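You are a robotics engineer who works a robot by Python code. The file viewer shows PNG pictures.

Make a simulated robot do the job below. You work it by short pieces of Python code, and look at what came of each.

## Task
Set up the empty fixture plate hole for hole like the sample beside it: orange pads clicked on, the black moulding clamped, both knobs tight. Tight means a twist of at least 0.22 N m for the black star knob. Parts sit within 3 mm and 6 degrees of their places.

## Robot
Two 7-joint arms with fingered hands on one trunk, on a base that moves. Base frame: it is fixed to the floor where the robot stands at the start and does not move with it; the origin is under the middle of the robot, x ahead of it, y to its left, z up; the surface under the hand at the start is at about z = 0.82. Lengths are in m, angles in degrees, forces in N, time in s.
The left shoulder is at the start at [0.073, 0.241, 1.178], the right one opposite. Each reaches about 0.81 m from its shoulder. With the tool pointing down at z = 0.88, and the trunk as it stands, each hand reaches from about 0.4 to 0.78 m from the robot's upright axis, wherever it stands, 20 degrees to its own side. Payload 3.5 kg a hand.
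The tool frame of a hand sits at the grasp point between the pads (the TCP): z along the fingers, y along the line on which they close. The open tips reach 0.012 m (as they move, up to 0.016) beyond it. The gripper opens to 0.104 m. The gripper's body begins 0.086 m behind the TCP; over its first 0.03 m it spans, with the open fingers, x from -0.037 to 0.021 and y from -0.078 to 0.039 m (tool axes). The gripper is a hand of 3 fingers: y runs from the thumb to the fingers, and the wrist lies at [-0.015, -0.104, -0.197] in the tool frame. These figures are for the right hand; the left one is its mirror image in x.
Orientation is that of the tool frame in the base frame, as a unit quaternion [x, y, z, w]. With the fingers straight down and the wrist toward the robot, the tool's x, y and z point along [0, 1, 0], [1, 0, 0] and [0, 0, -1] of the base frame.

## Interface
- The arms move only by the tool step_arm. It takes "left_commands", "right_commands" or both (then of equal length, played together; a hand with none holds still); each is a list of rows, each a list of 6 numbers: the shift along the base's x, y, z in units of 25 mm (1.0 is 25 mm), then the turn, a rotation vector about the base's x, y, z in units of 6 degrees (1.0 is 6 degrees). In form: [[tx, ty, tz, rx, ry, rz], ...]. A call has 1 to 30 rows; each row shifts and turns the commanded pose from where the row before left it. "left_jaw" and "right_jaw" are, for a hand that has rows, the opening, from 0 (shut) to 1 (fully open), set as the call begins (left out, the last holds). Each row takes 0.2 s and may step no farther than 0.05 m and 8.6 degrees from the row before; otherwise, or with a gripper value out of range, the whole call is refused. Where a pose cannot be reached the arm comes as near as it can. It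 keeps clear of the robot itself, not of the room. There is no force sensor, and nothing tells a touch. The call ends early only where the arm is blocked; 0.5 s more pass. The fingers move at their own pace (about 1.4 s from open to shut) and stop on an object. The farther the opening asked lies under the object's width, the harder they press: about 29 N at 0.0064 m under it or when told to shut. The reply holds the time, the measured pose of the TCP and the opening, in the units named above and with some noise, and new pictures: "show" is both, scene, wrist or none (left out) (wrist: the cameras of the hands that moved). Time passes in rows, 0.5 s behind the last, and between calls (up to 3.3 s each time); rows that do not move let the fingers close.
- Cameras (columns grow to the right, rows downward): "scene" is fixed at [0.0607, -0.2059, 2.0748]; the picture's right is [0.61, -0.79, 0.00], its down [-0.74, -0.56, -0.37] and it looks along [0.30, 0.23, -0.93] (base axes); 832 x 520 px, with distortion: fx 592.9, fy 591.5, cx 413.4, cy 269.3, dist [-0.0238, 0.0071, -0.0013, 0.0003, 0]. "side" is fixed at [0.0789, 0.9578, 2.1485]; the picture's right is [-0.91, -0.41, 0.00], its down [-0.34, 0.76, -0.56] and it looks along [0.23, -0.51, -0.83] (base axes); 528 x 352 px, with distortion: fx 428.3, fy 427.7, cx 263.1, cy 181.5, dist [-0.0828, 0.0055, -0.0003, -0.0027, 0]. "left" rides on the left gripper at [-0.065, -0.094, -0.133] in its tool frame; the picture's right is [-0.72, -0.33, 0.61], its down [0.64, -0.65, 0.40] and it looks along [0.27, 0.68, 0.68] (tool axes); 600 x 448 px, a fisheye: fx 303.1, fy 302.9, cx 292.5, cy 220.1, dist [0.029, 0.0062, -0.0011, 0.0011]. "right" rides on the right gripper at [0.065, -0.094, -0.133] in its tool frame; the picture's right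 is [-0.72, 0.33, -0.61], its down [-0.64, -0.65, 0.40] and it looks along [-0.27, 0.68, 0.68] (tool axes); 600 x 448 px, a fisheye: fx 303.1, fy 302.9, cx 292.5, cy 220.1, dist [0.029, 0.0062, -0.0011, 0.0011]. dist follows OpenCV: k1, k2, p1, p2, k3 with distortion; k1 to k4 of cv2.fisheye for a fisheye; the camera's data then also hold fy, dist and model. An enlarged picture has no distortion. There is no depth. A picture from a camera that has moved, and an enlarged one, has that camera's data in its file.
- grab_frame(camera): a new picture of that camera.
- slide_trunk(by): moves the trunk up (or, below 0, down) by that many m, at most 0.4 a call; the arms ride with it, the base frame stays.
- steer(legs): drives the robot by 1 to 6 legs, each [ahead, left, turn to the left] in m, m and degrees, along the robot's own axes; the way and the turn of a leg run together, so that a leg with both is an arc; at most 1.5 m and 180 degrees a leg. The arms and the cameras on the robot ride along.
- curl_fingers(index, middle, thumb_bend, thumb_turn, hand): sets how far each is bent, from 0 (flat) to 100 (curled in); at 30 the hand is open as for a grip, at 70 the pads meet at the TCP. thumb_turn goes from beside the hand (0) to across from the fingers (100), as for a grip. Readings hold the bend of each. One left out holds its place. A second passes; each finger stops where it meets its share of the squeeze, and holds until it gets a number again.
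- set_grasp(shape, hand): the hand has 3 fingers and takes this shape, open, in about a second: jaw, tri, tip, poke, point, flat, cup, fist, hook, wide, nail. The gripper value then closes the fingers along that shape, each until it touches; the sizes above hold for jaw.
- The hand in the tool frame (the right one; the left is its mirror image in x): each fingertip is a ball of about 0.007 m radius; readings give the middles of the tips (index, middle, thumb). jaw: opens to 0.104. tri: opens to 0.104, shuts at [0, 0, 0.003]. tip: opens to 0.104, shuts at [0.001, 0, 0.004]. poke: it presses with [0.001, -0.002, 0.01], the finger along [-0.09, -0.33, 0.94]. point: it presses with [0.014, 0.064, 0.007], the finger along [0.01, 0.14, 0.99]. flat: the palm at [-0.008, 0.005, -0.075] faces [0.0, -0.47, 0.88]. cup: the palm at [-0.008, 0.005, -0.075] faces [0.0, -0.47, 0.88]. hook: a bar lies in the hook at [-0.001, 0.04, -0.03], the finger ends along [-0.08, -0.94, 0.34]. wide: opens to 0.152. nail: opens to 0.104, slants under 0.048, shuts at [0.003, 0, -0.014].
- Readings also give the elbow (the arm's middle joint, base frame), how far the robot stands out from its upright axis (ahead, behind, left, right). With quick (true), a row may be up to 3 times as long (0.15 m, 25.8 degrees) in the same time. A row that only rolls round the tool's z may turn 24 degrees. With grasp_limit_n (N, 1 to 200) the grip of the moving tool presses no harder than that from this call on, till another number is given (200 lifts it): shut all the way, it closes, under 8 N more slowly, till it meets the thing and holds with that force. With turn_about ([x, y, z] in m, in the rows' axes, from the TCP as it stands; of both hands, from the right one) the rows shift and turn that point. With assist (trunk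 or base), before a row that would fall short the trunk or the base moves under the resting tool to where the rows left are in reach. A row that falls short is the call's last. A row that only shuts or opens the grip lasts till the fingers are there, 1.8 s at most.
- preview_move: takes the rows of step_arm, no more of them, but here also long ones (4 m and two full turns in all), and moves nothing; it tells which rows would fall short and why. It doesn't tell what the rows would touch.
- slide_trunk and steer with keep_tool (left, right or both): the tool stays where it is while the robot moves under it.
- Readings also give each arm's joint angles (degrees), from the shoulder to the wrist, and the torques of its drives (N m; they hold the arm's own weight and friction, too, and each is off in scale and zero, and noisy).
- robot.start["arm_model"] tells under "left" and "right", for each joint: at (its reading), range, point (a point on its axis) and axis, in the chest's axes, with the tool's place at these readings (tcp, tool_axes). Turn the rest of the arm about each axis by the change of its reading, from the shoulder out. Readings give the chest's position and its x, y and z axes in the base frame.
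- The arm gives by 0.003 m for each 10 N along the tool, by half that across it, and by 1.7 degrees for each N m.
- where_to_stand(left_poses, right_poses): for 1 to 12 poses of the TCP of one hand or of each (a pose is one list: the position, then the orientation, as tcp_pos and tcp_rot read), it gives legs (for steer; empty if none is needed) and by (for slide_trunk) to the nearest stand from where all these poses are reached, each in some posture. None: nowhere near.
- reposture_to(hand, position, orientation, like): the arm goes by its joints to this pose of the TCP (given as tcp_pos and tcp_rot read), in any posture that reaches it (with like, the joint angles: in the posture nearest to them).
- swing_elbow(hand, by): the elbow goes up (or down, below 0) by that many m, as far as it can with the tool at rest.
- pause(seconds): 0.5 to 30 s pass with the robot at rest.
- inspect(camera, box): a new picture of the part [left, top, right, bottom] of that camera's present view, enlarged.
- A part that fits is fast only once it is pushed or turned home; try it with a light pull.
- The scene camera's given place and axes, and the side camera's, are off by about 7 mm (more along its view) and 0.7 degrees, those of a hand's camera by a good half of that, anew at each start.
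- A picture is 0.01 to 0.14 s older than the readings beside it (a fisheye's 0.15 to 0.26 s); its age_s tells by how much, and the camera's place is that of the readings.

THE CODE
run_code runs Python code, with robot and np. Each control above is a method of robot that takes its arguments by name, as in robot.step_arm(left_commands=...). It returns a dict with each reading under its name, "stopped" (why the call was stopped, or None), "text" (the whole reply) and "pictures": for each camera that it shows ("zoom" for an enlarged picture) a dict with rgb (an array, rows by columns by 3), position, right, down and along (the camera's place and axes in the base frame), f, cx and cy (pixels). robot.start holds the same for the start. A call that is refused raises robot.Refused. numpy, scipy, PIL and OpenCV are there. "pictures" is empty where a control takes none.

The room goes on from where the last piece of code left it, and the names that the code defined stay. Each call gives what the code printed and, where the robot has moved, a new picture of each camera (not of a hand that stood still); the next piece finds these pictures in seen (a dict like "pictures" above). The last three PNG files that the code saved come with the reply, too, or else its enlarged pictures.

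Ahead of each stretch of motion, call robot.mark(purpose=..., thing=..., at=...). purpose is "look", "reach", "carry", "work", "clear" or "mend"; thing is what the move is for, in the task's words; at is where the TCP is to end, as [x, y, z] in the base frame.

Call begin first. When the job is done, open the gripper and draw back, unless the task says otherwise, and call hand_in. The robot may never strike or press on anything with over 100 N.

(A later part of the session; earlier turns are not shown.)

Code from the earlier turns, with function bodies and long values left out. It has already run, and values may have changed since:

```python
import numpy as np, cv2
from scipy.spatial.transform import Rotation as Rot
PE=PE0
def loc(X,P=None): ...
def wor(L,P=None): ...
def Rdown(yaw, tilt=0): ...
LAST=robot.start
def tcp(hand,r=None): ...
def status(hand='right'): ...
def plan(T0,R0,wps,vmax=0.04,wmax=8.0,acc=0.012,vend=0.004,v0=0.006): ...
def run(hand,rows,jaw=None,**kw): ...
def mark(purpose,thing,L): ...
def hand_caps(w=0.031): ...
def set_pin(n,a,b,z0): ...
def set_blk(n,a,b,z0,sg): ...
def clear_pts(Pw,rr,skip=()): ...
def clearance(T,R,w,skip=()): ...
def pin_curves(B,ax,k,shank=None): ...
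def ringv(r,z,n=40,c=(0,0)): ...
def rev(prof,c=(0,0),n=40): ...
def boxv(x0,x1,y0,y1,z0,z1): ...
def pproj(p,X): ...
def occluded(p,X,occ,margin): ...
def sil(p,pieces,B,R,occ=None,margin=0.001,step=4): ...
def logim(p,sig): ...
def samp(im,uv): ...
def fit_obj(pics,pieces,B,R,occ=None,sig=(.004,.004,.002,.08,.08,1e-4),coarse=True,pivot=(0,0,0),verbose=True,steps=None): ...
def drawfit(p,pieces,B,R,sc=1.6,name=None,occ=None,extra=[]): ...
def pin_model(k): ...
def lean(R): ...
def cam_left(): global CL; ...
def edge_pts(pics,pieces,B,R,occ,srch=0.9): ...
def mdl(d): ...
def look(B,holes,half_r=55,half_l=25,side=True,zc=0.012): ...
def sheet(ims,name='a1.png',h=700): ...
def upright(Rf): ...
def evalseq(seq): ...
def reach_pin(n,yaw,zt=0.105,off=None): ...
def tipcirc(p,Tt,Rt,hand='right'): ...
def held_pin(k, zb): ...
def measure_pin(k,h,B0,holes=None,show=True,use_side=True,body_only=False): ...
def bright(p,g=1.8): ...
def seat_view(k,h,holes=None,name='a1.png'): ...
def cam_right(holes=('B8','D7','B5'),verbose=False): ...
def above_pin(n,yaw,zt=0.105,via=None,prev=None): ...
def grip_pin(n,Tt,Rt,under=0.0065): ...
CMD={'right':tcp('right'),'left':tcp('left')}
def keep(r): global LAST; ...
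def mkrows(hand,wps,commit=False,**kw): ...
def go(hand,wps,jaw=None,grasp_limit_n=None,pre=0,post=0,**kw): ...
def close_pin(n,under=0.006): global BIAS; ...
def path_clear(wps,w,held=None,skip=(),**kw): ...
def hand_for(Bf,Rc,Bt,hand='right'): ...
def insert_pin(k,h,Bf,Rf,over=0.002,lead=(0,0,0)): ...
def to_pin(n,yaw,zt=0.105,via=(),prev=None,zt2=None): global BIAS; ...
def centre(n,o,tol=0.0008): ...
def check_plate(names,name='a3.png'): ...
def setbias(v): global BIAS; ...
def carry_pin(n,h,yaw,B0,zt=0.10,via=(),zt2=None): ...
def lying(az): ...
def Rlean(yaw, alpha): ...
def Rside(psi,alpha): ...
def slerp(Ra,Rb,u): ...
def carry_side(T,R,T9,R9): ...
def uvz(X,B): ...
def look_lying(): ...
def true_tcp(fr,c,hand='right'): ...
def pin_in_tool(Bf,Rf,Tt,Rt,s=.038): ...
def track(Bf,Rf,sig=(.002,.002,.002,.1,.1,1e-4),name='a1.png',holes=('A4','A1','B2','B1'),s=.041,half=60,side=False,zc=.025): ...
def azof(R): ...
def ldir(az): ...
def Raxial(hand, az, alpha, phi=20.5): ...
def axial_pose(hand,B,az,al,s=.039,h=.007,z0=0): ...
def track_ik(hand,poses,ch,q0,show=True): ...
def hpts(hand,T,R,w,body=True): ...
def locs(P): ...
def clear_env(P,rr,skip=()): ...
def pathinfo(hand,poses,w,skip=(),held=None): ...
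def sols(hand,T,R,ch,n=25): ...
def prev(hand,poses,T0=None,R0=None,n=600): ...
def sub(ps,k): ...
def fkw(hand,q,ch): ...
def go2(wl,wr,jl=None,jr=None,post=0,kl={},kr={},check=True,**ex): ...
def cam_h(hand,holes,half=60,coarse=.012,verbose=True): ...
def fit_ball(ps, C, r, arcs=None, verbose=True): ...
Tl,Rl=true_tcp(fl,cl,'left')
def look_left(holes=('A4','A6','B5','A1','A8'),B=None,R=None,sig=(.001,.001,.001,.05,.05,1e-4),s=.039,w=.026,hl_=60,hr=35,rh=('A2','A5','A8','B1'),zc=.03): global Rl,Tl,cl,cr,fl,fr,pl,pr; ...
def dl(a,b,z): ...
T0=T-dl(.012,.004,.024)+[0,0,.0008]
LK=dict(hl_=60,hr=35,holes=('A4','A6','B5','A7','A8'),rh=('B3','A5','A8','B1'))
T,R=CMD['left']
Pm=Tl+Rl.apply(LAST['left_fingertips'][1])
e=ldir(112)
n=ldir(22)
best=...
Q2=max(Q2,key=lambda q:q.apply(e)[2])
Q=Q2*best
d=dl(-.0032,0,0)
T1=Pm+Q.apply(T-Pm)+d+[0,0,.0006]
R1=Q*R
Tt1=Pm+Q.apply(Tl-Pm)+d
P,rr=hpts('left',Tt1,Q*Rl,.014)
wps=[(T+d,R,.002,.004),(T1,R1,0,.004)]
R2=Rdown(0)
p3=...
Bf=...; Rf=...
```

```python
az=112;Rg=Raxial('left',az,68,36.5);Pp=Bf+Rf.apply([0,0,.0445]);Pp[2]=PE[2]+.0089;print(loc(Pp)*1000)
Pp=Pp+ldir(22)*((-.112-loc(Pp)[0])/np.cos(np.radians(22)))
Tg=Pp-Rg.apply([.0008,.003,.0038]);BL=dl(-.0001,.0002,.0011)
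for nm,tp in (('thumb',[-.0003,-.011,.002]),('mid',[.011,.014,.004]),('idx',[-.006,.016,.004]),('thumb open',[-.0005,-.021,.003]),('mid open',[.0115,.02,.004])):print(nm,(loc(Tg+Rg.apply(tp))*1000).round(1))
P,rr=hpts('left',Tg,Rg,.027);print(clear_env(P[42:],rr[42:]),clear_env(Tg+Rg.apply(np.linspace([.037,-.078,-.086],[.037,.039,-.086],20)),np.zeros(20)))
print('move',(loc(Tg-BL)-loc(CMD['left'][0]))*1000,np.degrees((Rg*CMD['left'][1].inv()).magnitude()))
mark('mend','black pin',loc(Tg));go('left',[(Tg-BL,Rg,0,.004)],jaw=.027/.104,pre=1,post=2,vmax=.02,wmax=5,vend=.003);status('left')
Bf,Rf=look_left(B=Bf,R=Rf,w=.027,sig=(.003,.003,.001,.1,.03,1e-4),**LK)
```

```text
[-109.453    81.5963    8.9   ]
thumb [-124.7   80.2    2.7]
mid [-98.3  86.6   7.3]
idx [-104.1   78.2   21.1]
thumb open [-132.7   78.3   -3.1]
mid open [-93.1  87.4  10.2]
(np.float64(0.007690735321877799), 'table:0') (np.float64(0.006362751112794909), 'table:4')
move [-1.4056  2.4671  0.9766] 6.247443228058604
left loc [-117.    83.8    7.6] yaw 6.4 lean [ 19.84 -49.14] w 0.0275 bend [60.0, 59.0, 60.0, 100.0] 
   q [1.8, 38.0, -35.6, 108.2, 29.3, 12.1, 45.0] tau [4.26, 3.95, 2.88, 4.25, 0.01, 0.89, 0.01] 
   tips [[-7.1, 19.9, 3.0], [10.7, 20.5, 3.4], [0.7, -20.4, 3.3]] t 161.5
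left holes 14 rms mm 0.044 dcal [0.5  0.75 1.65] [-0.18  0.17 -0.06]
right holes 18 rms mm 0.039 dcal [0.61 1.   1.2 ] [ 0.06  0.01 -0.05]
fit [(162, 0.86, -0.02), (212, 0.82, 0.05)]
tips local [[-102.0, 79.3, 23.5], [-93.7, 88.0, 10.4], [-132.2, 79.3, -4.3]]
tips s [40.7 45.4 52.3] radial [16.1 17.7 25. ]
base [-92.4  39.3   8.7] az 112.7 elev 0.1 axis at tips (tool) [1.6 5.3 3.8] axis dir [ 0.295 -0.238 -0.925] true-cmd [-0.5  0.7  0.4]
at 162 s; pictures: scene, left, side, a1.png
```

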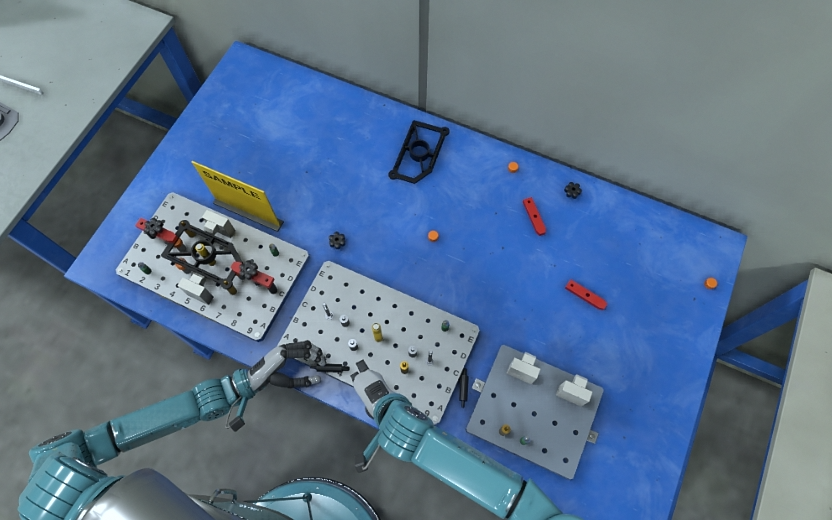

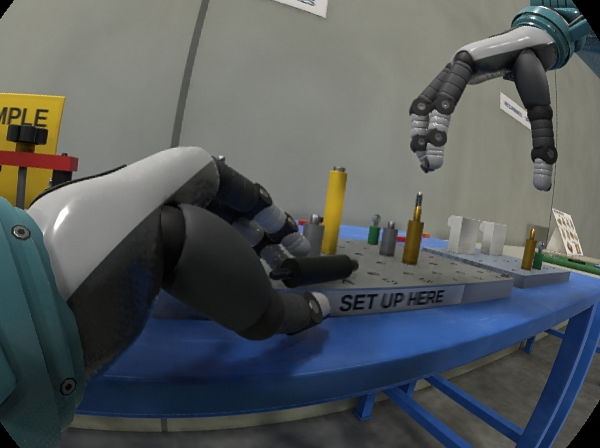

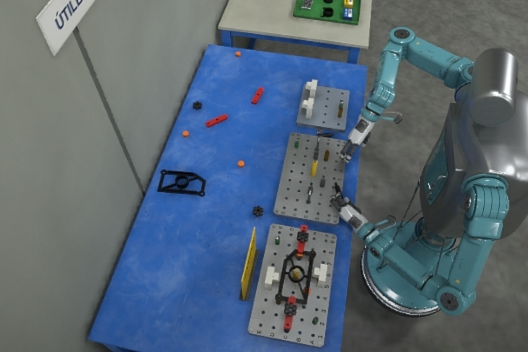

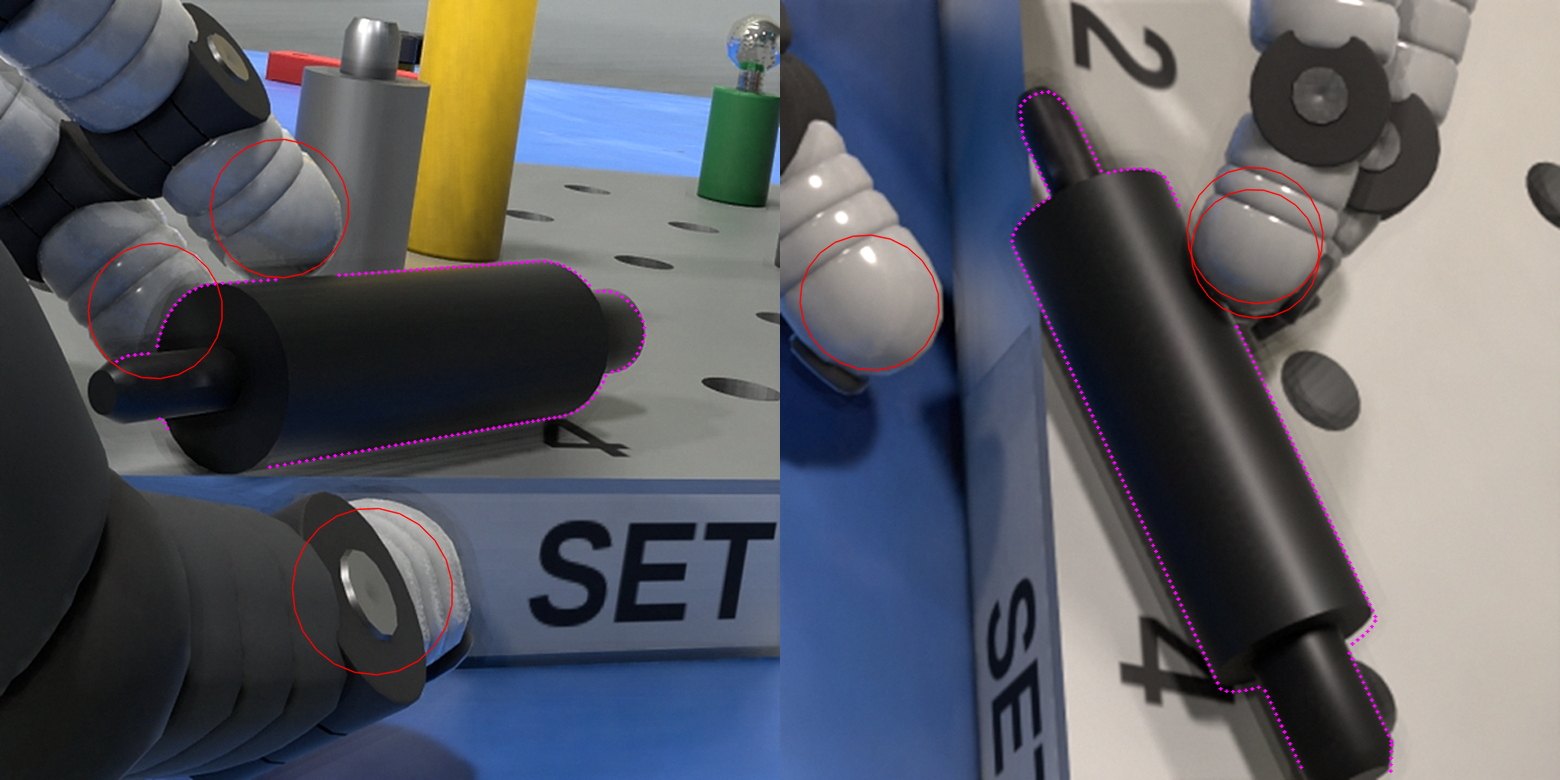

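```python
T,R=CMD['left'];d=dl(0,-.003,0)+R.apply([0,.0018,0]);go('left',[(T+d,R)])
run('left',[[0.]*6],jaw=.012/.104);status('left')
Bf,Rf=look_left(B=Bf+dl(-.002,0,0),R=Rf,w=.014,s=.042,sig=(.003,.003,.002,.1,.1,1e-4),**LK)
```

```text
left loc [-115.5   81.     9.9] yaw 6.6 lean [ 19.82 -49.32] w 0.0138 bend [66.0, 67.0, 64.0, 100.0] 
   q [2.0, 37.5, -35.6, 108.2, 29.3, 11.9, 44.8] tau [3.93, 4.18, 2.2, 3.07, -0.14, 0.34, -0.1] 
   tips [[-7.1, 13.8, 3.9], [10.5, 11.3, 2.8], [0.2, -12.0, 1.1]] t 163.7
left holes 14 rms mm 0.032 dcal [ 0.35 -0.4   1.32] [-0.41  0.25  0.07]
right holes 20 rms mm 0.034 dcal [0.37 0.84 0.99] [ 0.03  0.05 -0.05]
fit [(130, 0.83, -0.04), (183, 0.82, 0.0)]
tips local [[-105.6, 75.0, 22.0], [-100.4, 84.6, 7.9], [-124.9, 78.7, 3.6]]
tips s [37.9 45.3 46.5] radial [13.5 12.7 13.9]
base [-99.6  37.6   8.7] az 106.5 elev 1.3 axis at tips (tool) [1.1 2.3 3.8] axis dir [ 0.34  -0.136 -0.931] true-cmd [-0.8  0.5  1.5]
at 164 s; pictures: scene, left, side, a1.png
```

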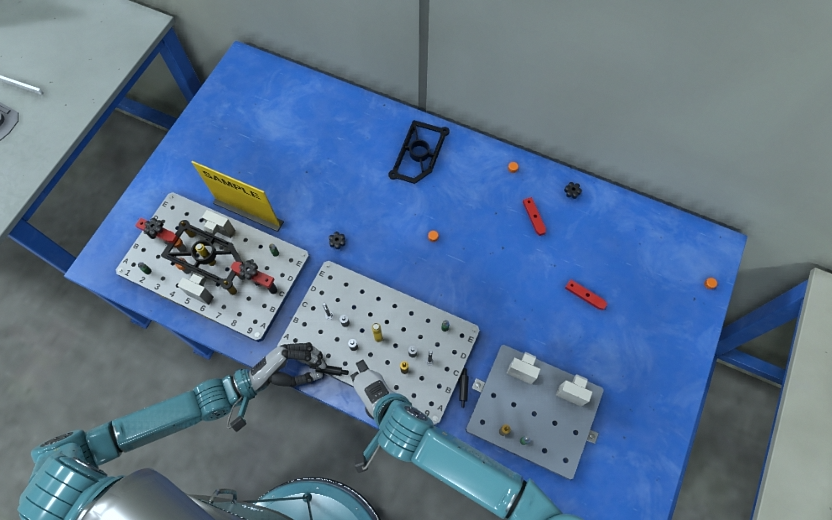

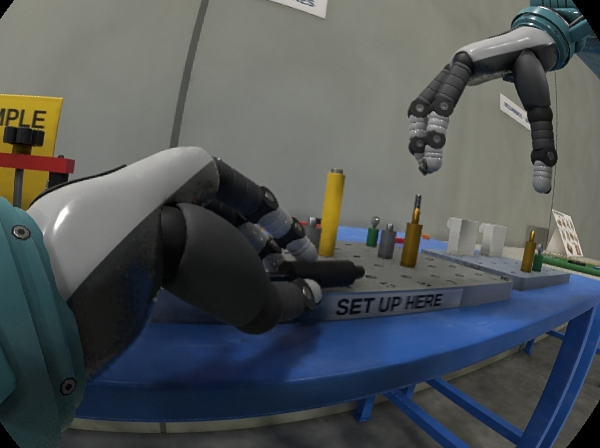

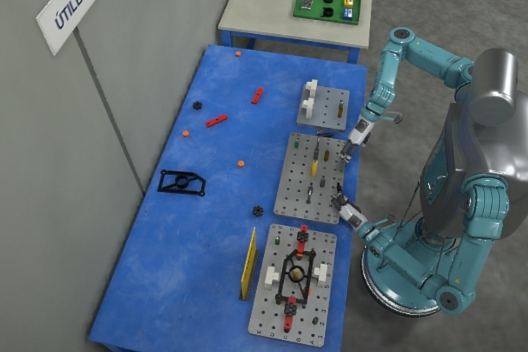

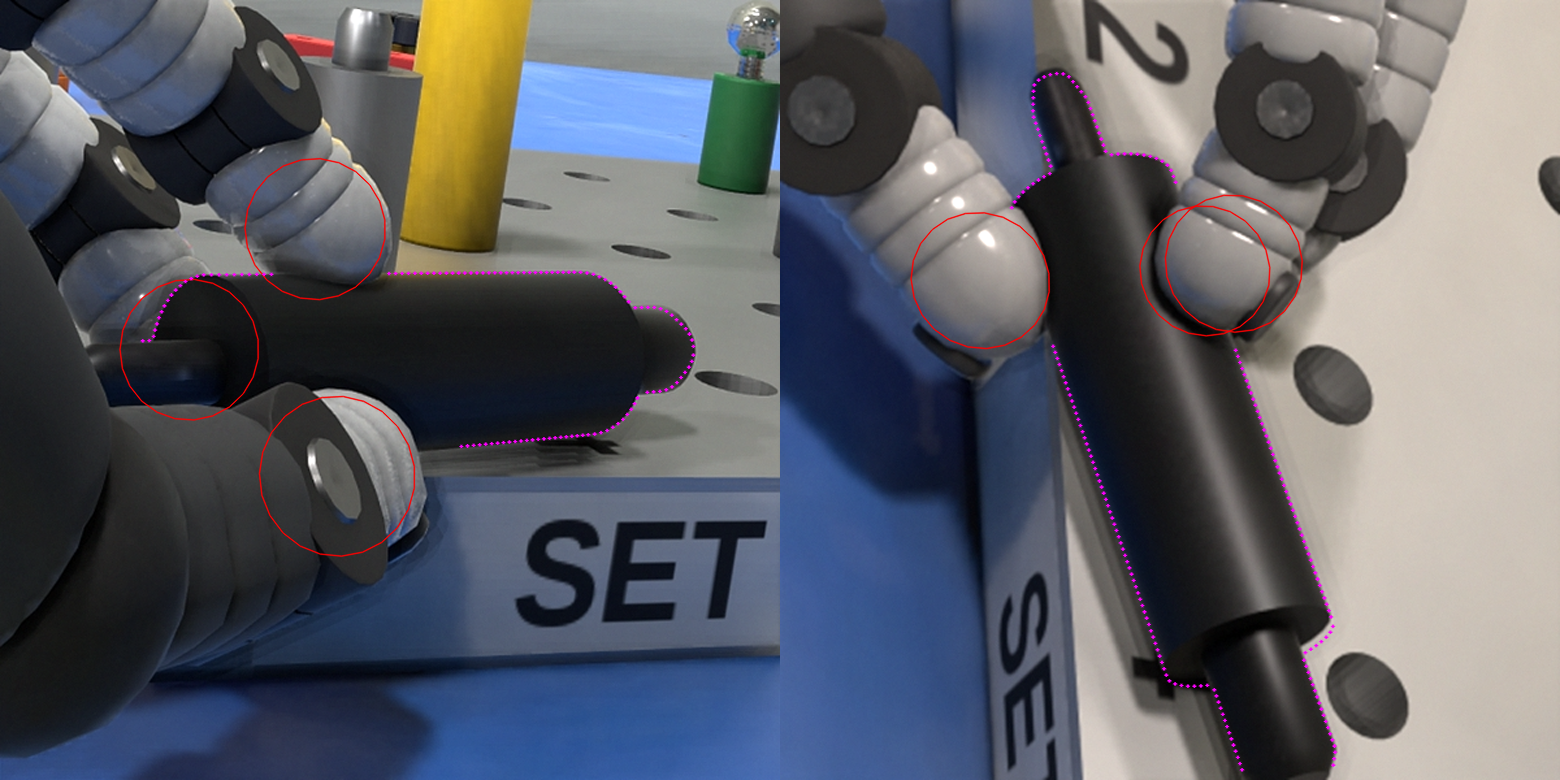

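```python
T,R=CMD['left'];T1=T+dl(.018,.012,.032)
R1=Rdown(0);w3=[(wor([-.070,.145,.09]),slerp(R,R1,.65),.04),(wor([0,.16,.072]),R1,0,.025)]
w0=[(T+[0,0,.010],R,.005,.010),(T1,R,0,.014)];p0=plan(T,R,w0,v0=.005,vend=.008);p3=plan(T1,R,w3)
if prev('left',p0+p3+[(wor([0,.16,.04]),R1)]):
    mark('mend','black pin',[0,.16,.072]);go('left',w0,v0=.005,vend=.008);status('left')
    Bf,Rf=look_left(B=Bf+dl(.018,.012,.022),R=Rf*Rot.from_euler('y',-10,degrees=True),w=.014,s=.044,sig=(.003,.003,.004,.15,.15,1e-4),**LK)
```

```text
every row is in reach
left loc [-97.   93.6  42.5] yaw 6.5 lean [ 19.92 -49.16] w 0.015 bend [68.0, 67.0, 64.0, 100.0] 
   q [4.5, 40.1, -33.0, 112.2, 31.7, 6.8, 46.9] tau [6.15, 3.9, 3.59, 4.26, 0.14, 1.09, 0.12] 
   tips [[-4.5, 10.8, 2.7], [10.5, 11.3, 2.8], [-1.0, -13.4, 1.2]] t 165.0
left holes 36 rms mm 0.034 dcal [0.88 0.63 0.85] [-0.3   0.13 -0.08]
right holes 17 rms mm 0.032 dcal [0.65 0.91 1.25] [ 0.05  0.02 -0.06]
fit [(132, 0.69, -0.04), (190, 0.91, -0.02)]
tips local [[-89.0, 89.5, 50.5], [-82.0, 97.0, 39.5], [-108.2, 90.3, 35.2]]
tips s [45.6 44.1 45. ] radial [13.3 13.  14.5]
base [-80.2  56.8  17.1] az 111.4 elev 29.1 axis at tips (tool) [3.9 0.1 3.8] axis dir [-0.093  0.072 -0.993] true-cmd [-0.4  1.   1.1]
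at 165 s; pictures: scene, left, side, a1.png
```

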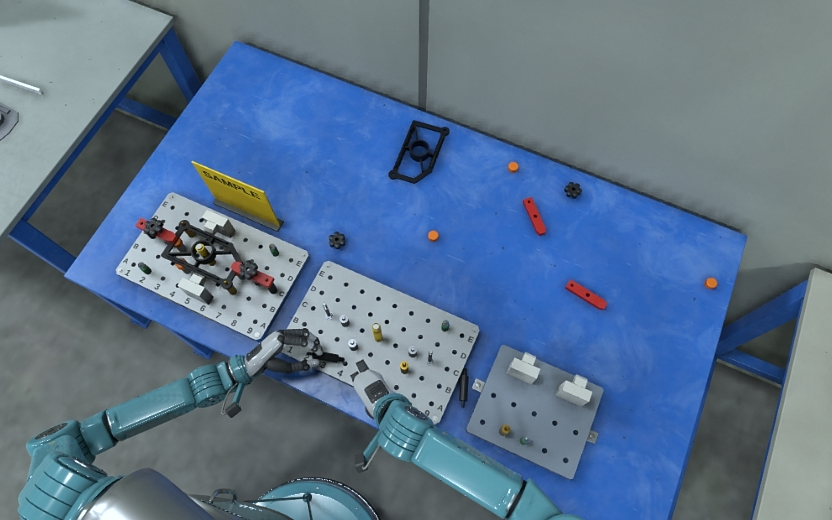

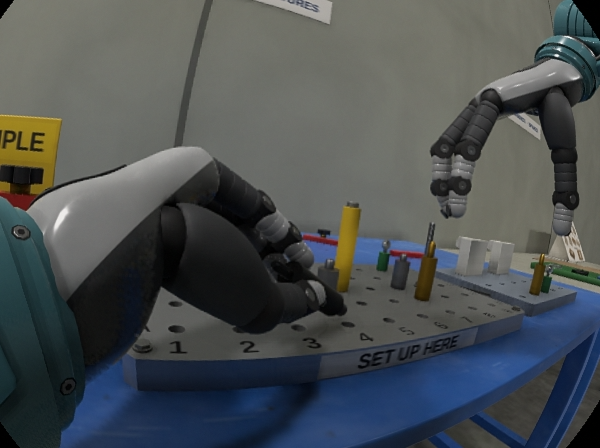

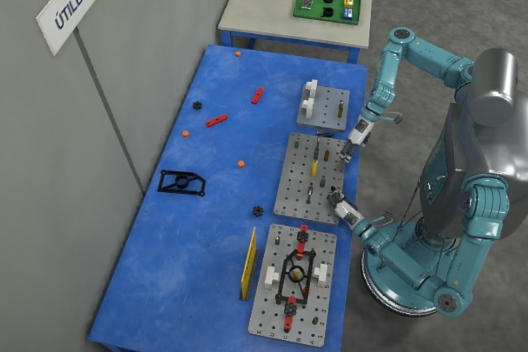

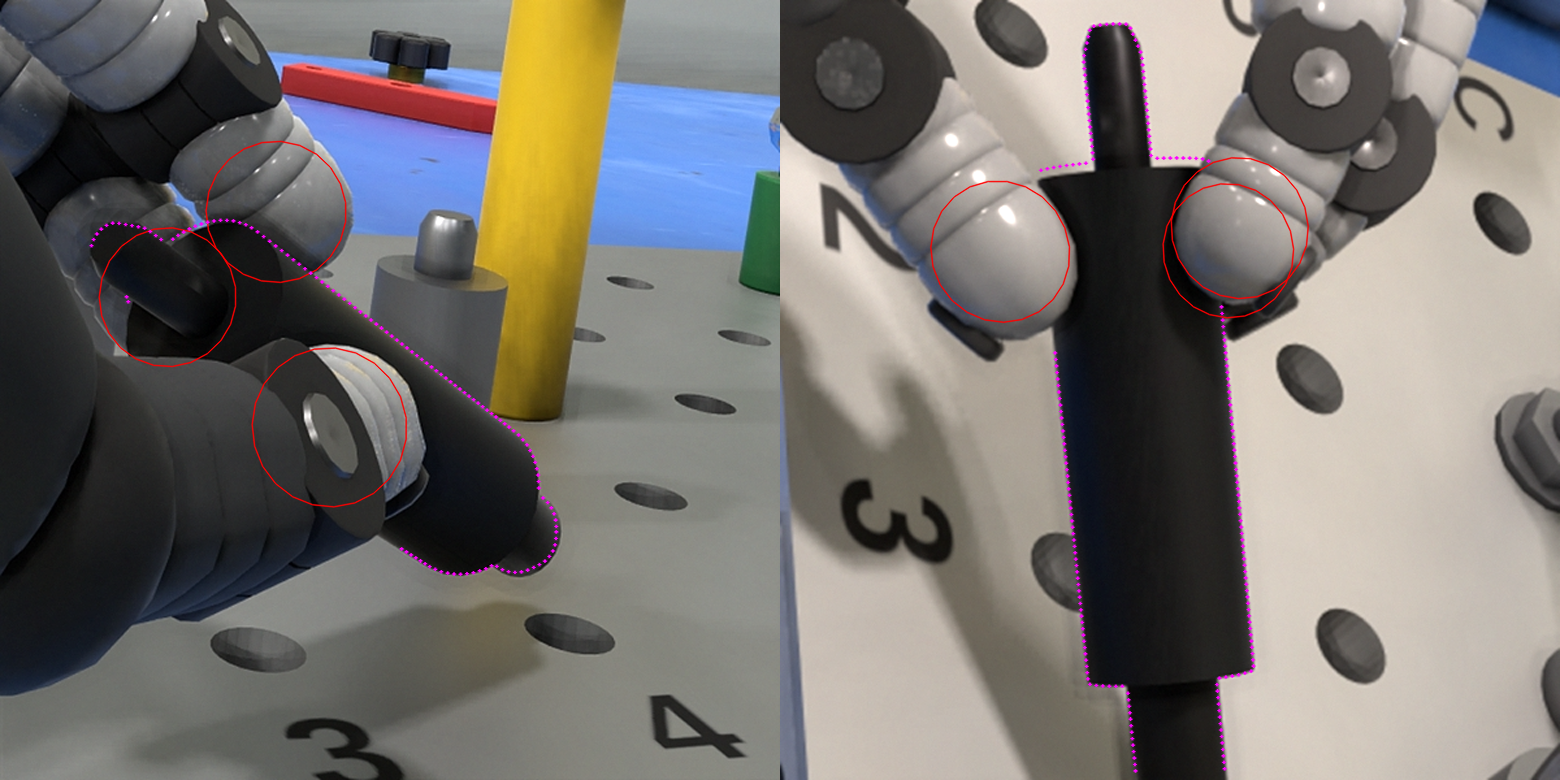

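```python
T,R=CMD['left'];Rg=Raxial('left',121,68,36.5);BL=dl(-.0005,.0007,.001)
Tg=wor([-.110,.082,.0086])-Rg.apply([.0039,.0001,.0038])
for nm,tp in zip('imt',LAST['left_fingertips']):print(nm,(loc(Tg+Rg.apply(tp))*1000).round(1))
wps=[(Tg-BL+[0,0,.008],Rg,.005,.018),(Tg-BL,Rg,0,.008)]
if prev('left',plan(T,R,wps,v0=.012,vend=.005)):
    mark('mend','black pin',loc(Tg));go('left',wps,v0=.012,vend=.005,post=1);status('left')
    Bf,Rf=look_left(B=wor([-.110,.082,.0089])-ldir(116)*.045,R=lying(116),w=.014,s=.044,sig=(.004,.004,.002,.15,.05,1e-4),**LK)
```

```text
i [-104.9   80.5   21.2]
m [-99.1  89.   10.2]
t [-123.8   78.3    5.8]
every row is in reach
left loc [-113.6   84.1   12.3] yaw 15.5 lean [ 27.25 -45.71] w 0.0129 bend [68.0, 66.0, 65.0, 100.0] 
   q [-7.3, 26.2, -25.2, 111.8, 26.1, 6.4, 38.0] tau [2.1, 3.74, 1.57, 3.36, -0.12, 0.19, -0.11] 
   tips [[-5.8, 11.0, 4.5], [11.2, 12.8, 3.2], [-1.5, -14.1, 1.9]] t 166.5
left holes 16 rms mm 0.050 dcal [0.76 0.58 1.26] [-0.26  0.14  0.02]
right holes 16 rms mm 0.041 dcal [0.37 0.83 0.87] [ 0.02  0.06 -0.06]
fit [(124, 0.78, -0.07), (207, 0.73, 0.05)]
tips local [[-104.1, 78.5, 22.8], [-97.2, 89.5, 11.5], [-124.1, 77.5, 6.8]]
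tips s [38.6 45.4 46.7] radial [14.3 14.  15.8]
base [-89.3  42.7   8.9] az 116.5 elev -0.3 axis at tips (tool) [5.4 0.  3.8] axis dir [ 0.346 -0.166 -0.923] true-cmd [-0.3  0.8  2.2]
at 166 s; pictures: scene, left, side, a1.png
```

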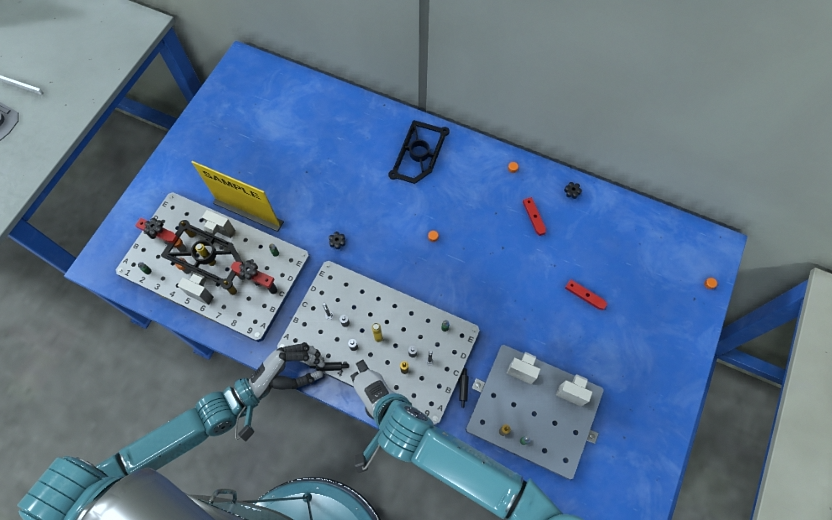

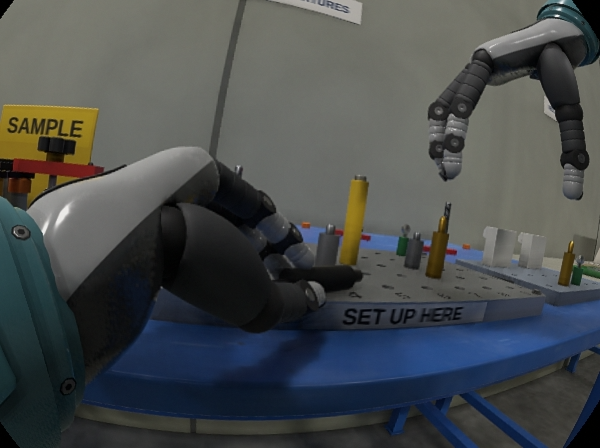

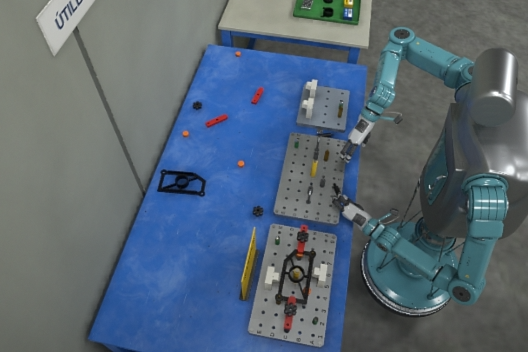

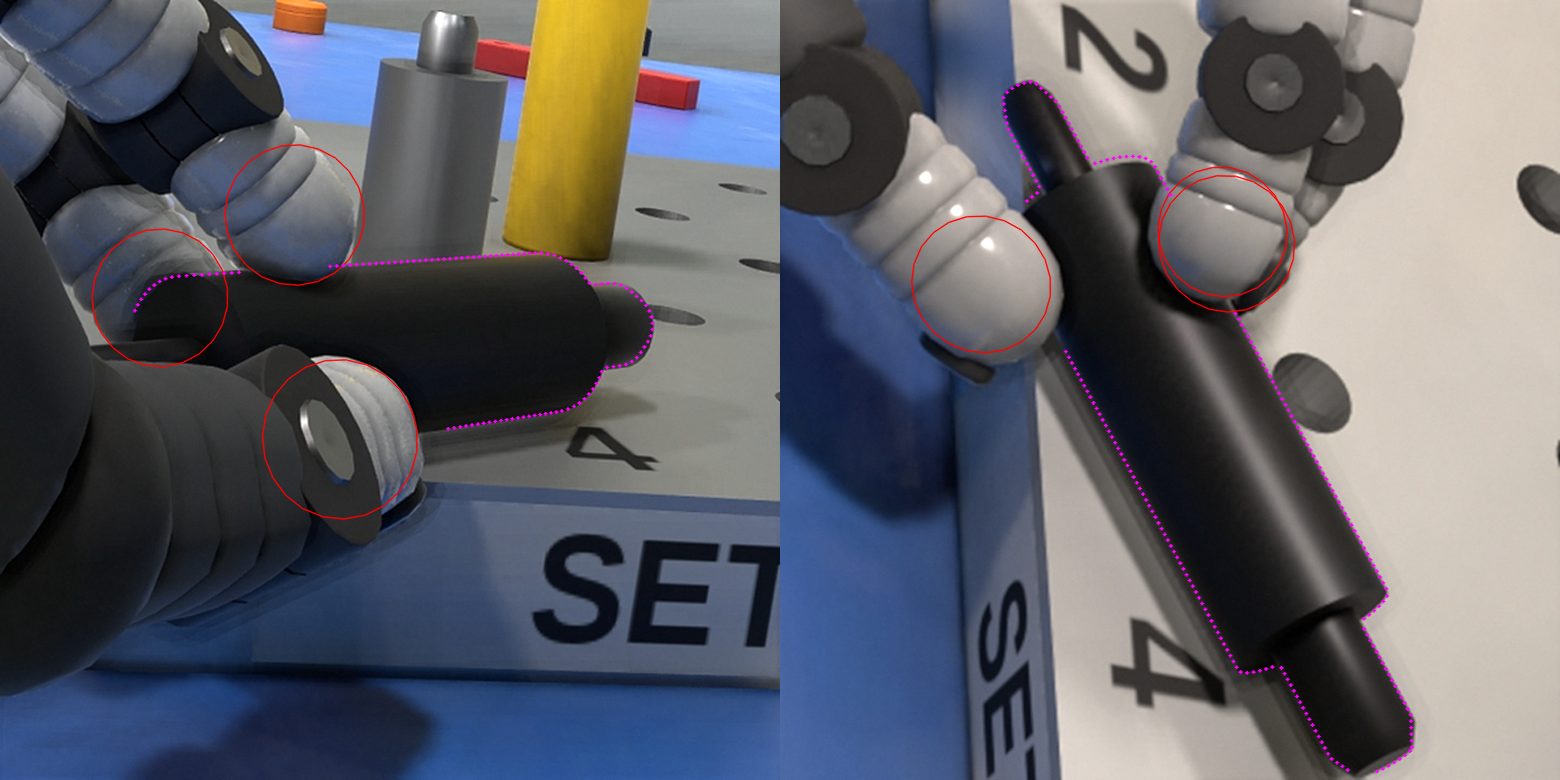

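```python
T,R=CMD['left'];go('left',[(T+dl(-.0035,0,.0005),R,0,.004)])
Bf,Rf=look_left(B=Bf+dl(-.003,0,0),R=Rf,w=.014,s=.044,sig=(.002,.002,.001,.1,.03,1e-4),**LK)
az=azof(Rf);Rg=Raxial('left',az+2,68,38.5);Pp=Bf+Rf.apply([0,0,.0415]);Pp[2]=PE[2]+.0089
Tg=Pp-Rg.apply([.0012,.0028,.0038]);BL=dl(-.0005,.0007,.0005)
for nm,tp in (('thumb',[-.0005,-.012,.002]),('mid',[.011,.0126,.004]),('idx',[-.006,.0145,.004]),('thumb open',[-.0005,-.021,.003])):print(nm,(loc(Tg+Rg.apply(tp))*1000).round(1))
P,rr=hpts('left',Tg,Rg,.027);ce=clear_env(P[42:],rr[42:]);print(ce,clear_env(Tg+Rg.apply(np.linspace([.037,-.078,-.086],[.037,.039,-.086],20)),np.zeros(20)))
assert ce[0]>.003
mark('mend','black pin',loc(Tg));go('left',[(Tg-BL,Rg,0,.004)],jaw=.027/.104,grasp_limit_n=9,pre=1,post=2,vmax=.02,wmax=5,vend=.003);status('left')
Bf,Rf=look_left(B=Bf,R=Rf,w=.027,sig=(.003,.003,.001,.1,.03,1e-4),**LK)
```

```text
left holes 19 rms mm 0.044 dcal [-0.3   0.69  1.56] [-0.24  0.14  0.02]
right holes 18 rms mm 0.039 dcal [0.38 0.77 1.07] [ 0.03  0.05 -0.07]
fit [(122, 0.79, -0.05), (197, 0.87, 0.08)]
tips local [[-106.8, 79.7, 23.4], [-99.4, 88.6, 11.9], [-127.1, 76.7, 4.8]]
tips s [40.9 45.4 47.9] radial [15.4 14.4 16.5]
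base [-90.5  41.9   8.7] az 117.8 elev -0.5 axis at tips (tool) [6.  0.1 3.8] axis dir [ 0.337 -0.188 -0.922] true-cmd [0.  0.8 1.7]
thumb [-123.1   76.4    2.3]
mid [-98.1  85.8   7.4]
idx [-103.3   76.6   20.8]
thumb open [-129.8   73.9   -3.3]
(np.float64(0.007197424918440547), 'table:0') (np.float64(0.010684225810800916), 'table:5')
left loc [-115.5   79.9    9.8] yaw 13.4 lean [ 26.47 -46.08] w 0.0263 bend [59.0, 59.0, 60.0, 100.0] 
   q [-5.5, 28.3, -27.7, 110.0, 25.7, 9.2, 38.4] tau [4.0, 2.66, 2.16, 4.35, 0.0, 0.96, 0.01] 
   tips [[-6.3, 20.9, 4.1], [11.4, 21.3, 4.1], [-0.7, -21.7, 2.8]] t 169.3
left holes 9 rms mm 0.029 dcal [0.03 0.36 1.65] [-0.27  0.17 -0.15]
right holes 18 rms mm 0.034 dcal [0.62 0.91 1.32] [ 0.04  0.01 -0.05]
fit [(147, 0.86, -0.02), (247, 0.74, 0.13)]
tips local [[-98.4, 77.3, 25.0], [-91.2, 87.3, 12.3], [-130.9, 73.6, -2.9]]
tips s [35.1 40.2 47.4] radial [19.1 21.4 23.4]
base [-90.3  41.9   8.6] az 118.9 elev 0.3 axis at tips (tool) [1.5 2.3 3.8] axis dir [ 0.296 -0.221 -0.929] true-cmd [-0.7  0.5  0.9]
at 169 s; pictures: scene, left, side, a1.png
```

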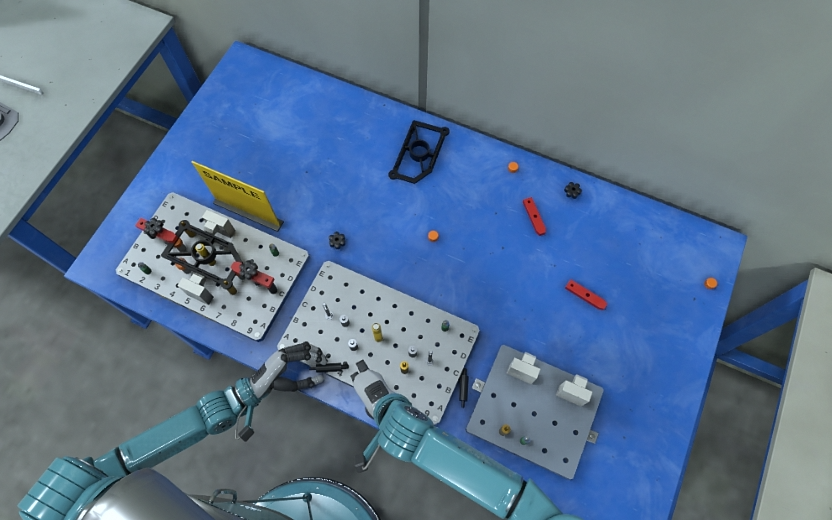

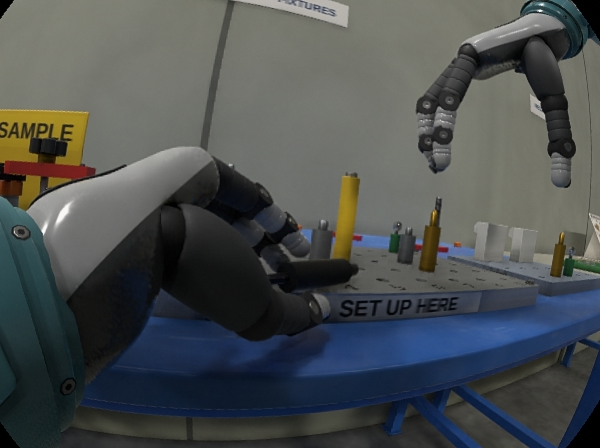

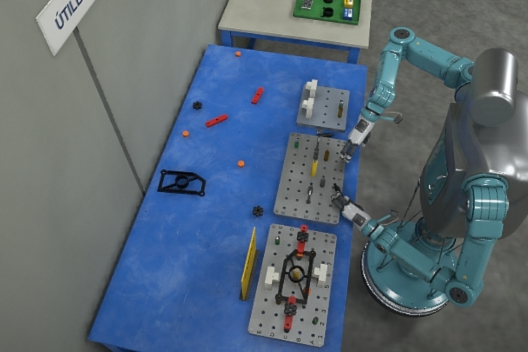

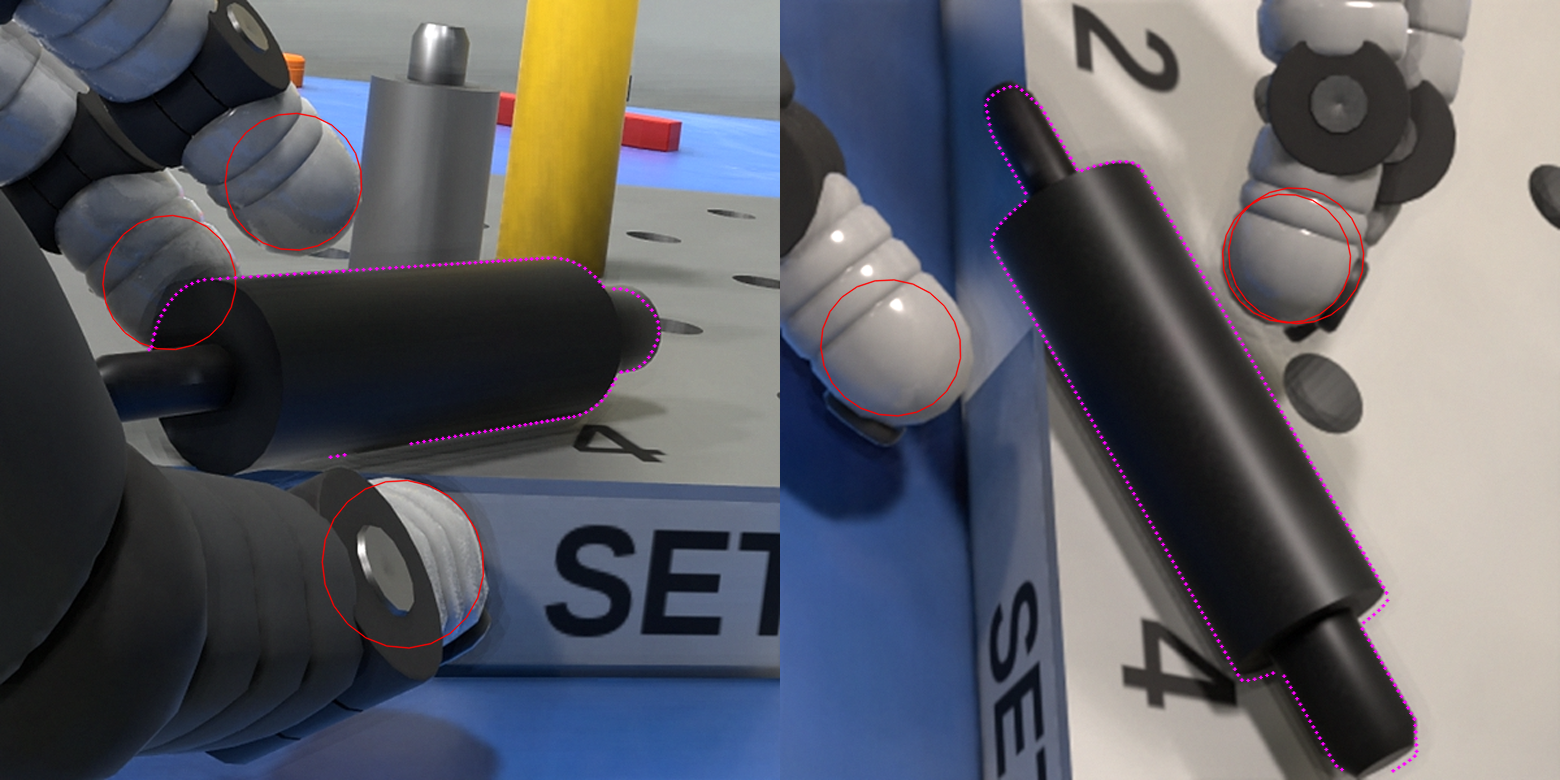

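```python
keep(robot.curl_fingers(index=64.5,middle=66.5,thumb_bend=74,hand='left'));status('left')
Bf,Rf=look_left(B=Bf,R=Rf,w=.014,s=.041,sig=(.003,.003,.002,.1,.1,1e-4),**LK)
```

```text
left loc [-115.4   80.    10. ] yaw 13.3 lean [ 26.36 -46.23] w 0.0129 bend [62.0, 64.0, 67.0, 100.0] 
   q [-5.5, 28.3, -27.7, 110.0, 25.7, 9.2, 38.4] tau [3.52, 2.59, 2.31, 4.65, 0.01, 0.92, 0.02] 
   tips [[-6.0, 16.1, 2.7], [10.8, 13.6, 5.2], [-0.1, -10.2, 2.9]] t 170.6
left holes 11 rms mm 0.035 dcal [0.37 0.7  1.84] [-0.22  0.19 -0.02]
right holes 18 rms mm 0.034 dcal [0.62 1.03 1.22] [ 0.06  0.01 -0.04]
fit [(107, 0.75, -0.03), (207, 0.85, 0.06)]
tips local [[-102.5, 77.5, 22.6], [-96.8, 84.4, 8.0], [-121.1, 75.7, 3.2]]
tips s [36.8 40.3 43.5] radial [14.8 13.5 13.4]
base [-90.6  42.4   8.6] az 116.8 elev 0.3 axis at tips (tool) [2.3 3.3 3.8] axis dir [ 0.319 -0.192 -0.928] true-cmd [-0.5  0.2  1. ]
at 171 s; pictures: scene, left, side, a1.png
```

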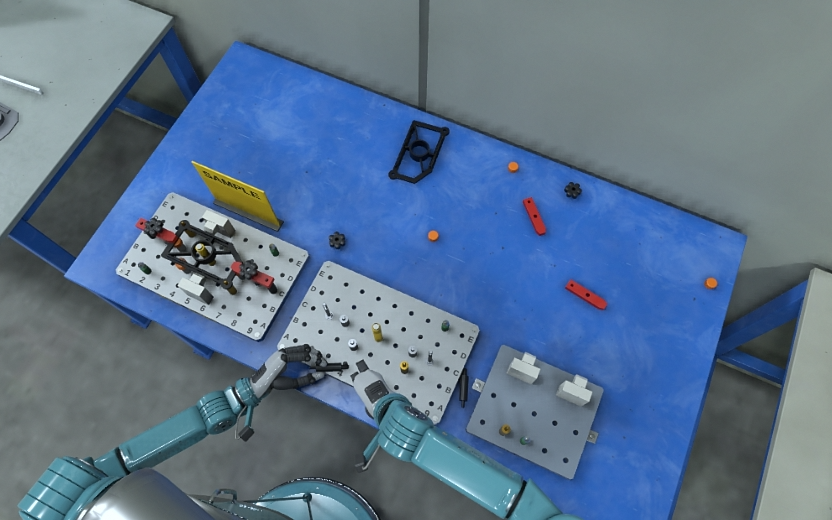

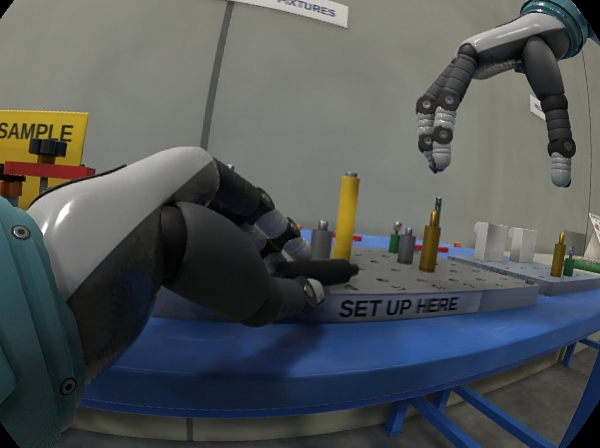

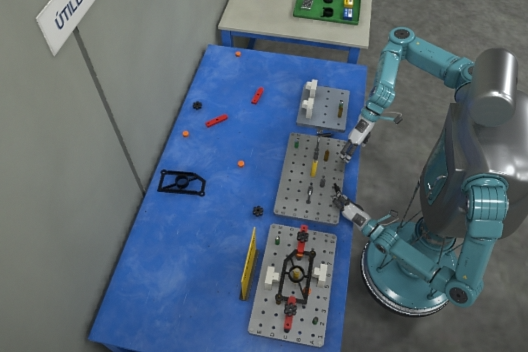

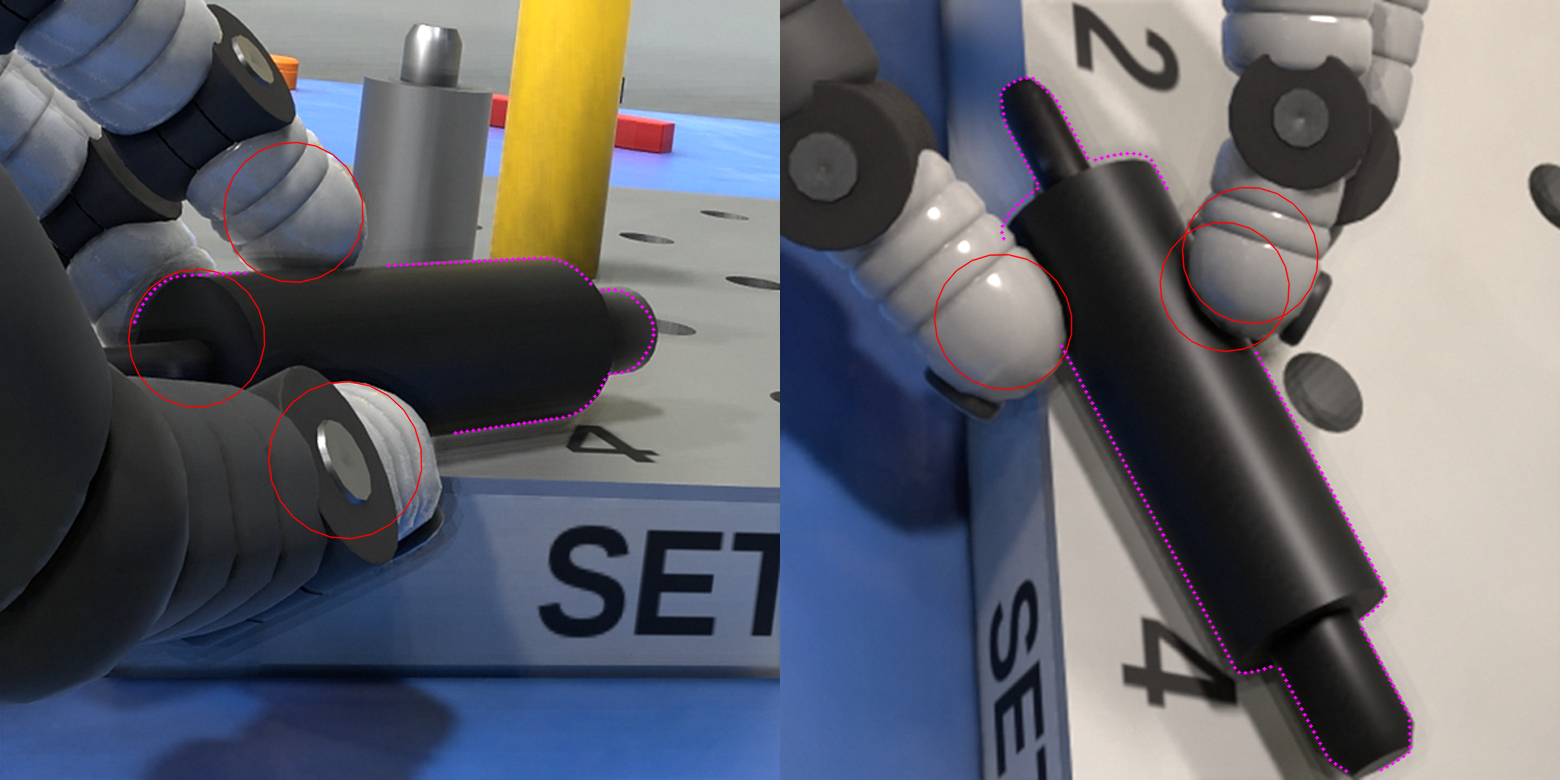

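```python
T,R=CMD['left'];R1=Rdown(0);Ra=slerp(R,R1,.25);T1=T+dl(.020,.016,.036)
w3=[(wor([-.062,.150,.09]),slerp(R,R1,.75),.04),(wor([0,.16,.072]),R1,0,.025)]
w0=[(T+[0,0,.008],R,.005,.010),(T1,Ra,0,.016)];p0=plan(T,R,w0,v0=.006,vend=.010,vmax=.02);p3=plan(T1,Ra,w3);print(len(p0),len(p3))
if prev('left',p0+p3+[(wor([0,.16,.04]),R1)]):
    mark('mend','black pin',[0,.16,.072]);go('left',w0,v0=.006,vend=.010,vmax=.02);status('left')
    Tq,Rq=tcp('left');Rg_=Rq*Rot.from_euler('x',180,degrees=True);Bg=Tq+Rq.apply([.003,.003,.045])
    Bf,Rf=look_left(B=Bg,R=Rg_,w=.014,s=.041,sig=(.003,.003,.003,.15,.15,1e-4),**LK)
```

```text
4 10
every row is in reach
left loc [-95.2  96.1  44.7] yaw 5.5 lean [ 22.81 -38.05] w 0.0119 bend [64.0, 65.0, 67.0, 100.0] 
   q [-3.9, 23.1, -17.2, 126.8, 20.9, -29.5, 37.1] tau [4.46, 2.35, 2.16, 4.71, 0.05, 1.27, 0.1] 
   tips [[-5.9, 14.8, 3.9], [11.3, 14.0, 4.6], [1.9, -10.6, 3.0]] t 171.9
left holes 36 rms mm 0.035 dcal [-1.01  1.96  1.63] [-0.04  0.43 -0.02]
right holes 14 rms mm 0.034 dcal [0.74 0.99 1.36] [ 0.04  0.02 -0.04]
fit [(105, 0.79, -0.01), (203, 0.91, -0.01)]
tips local [[-81.4, 90.0, 53.1], [-77.4, 102.2, 41.6], [-102.2, 94.3, 37.1]]
tips s [37.9 41.1 43.5] radial [14.4 14.1 13.3]
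base [-72.1  62.4  25. ] az 118.1 elev 24.7 axis at tips (tool) [2.8 2.8 3.8] axis dir [ 0.22  -0.119 -0.968] true-cmd [-0.7 -0.  -0. ]
at 172 s; pictures: scene, left, side, a1.png
```

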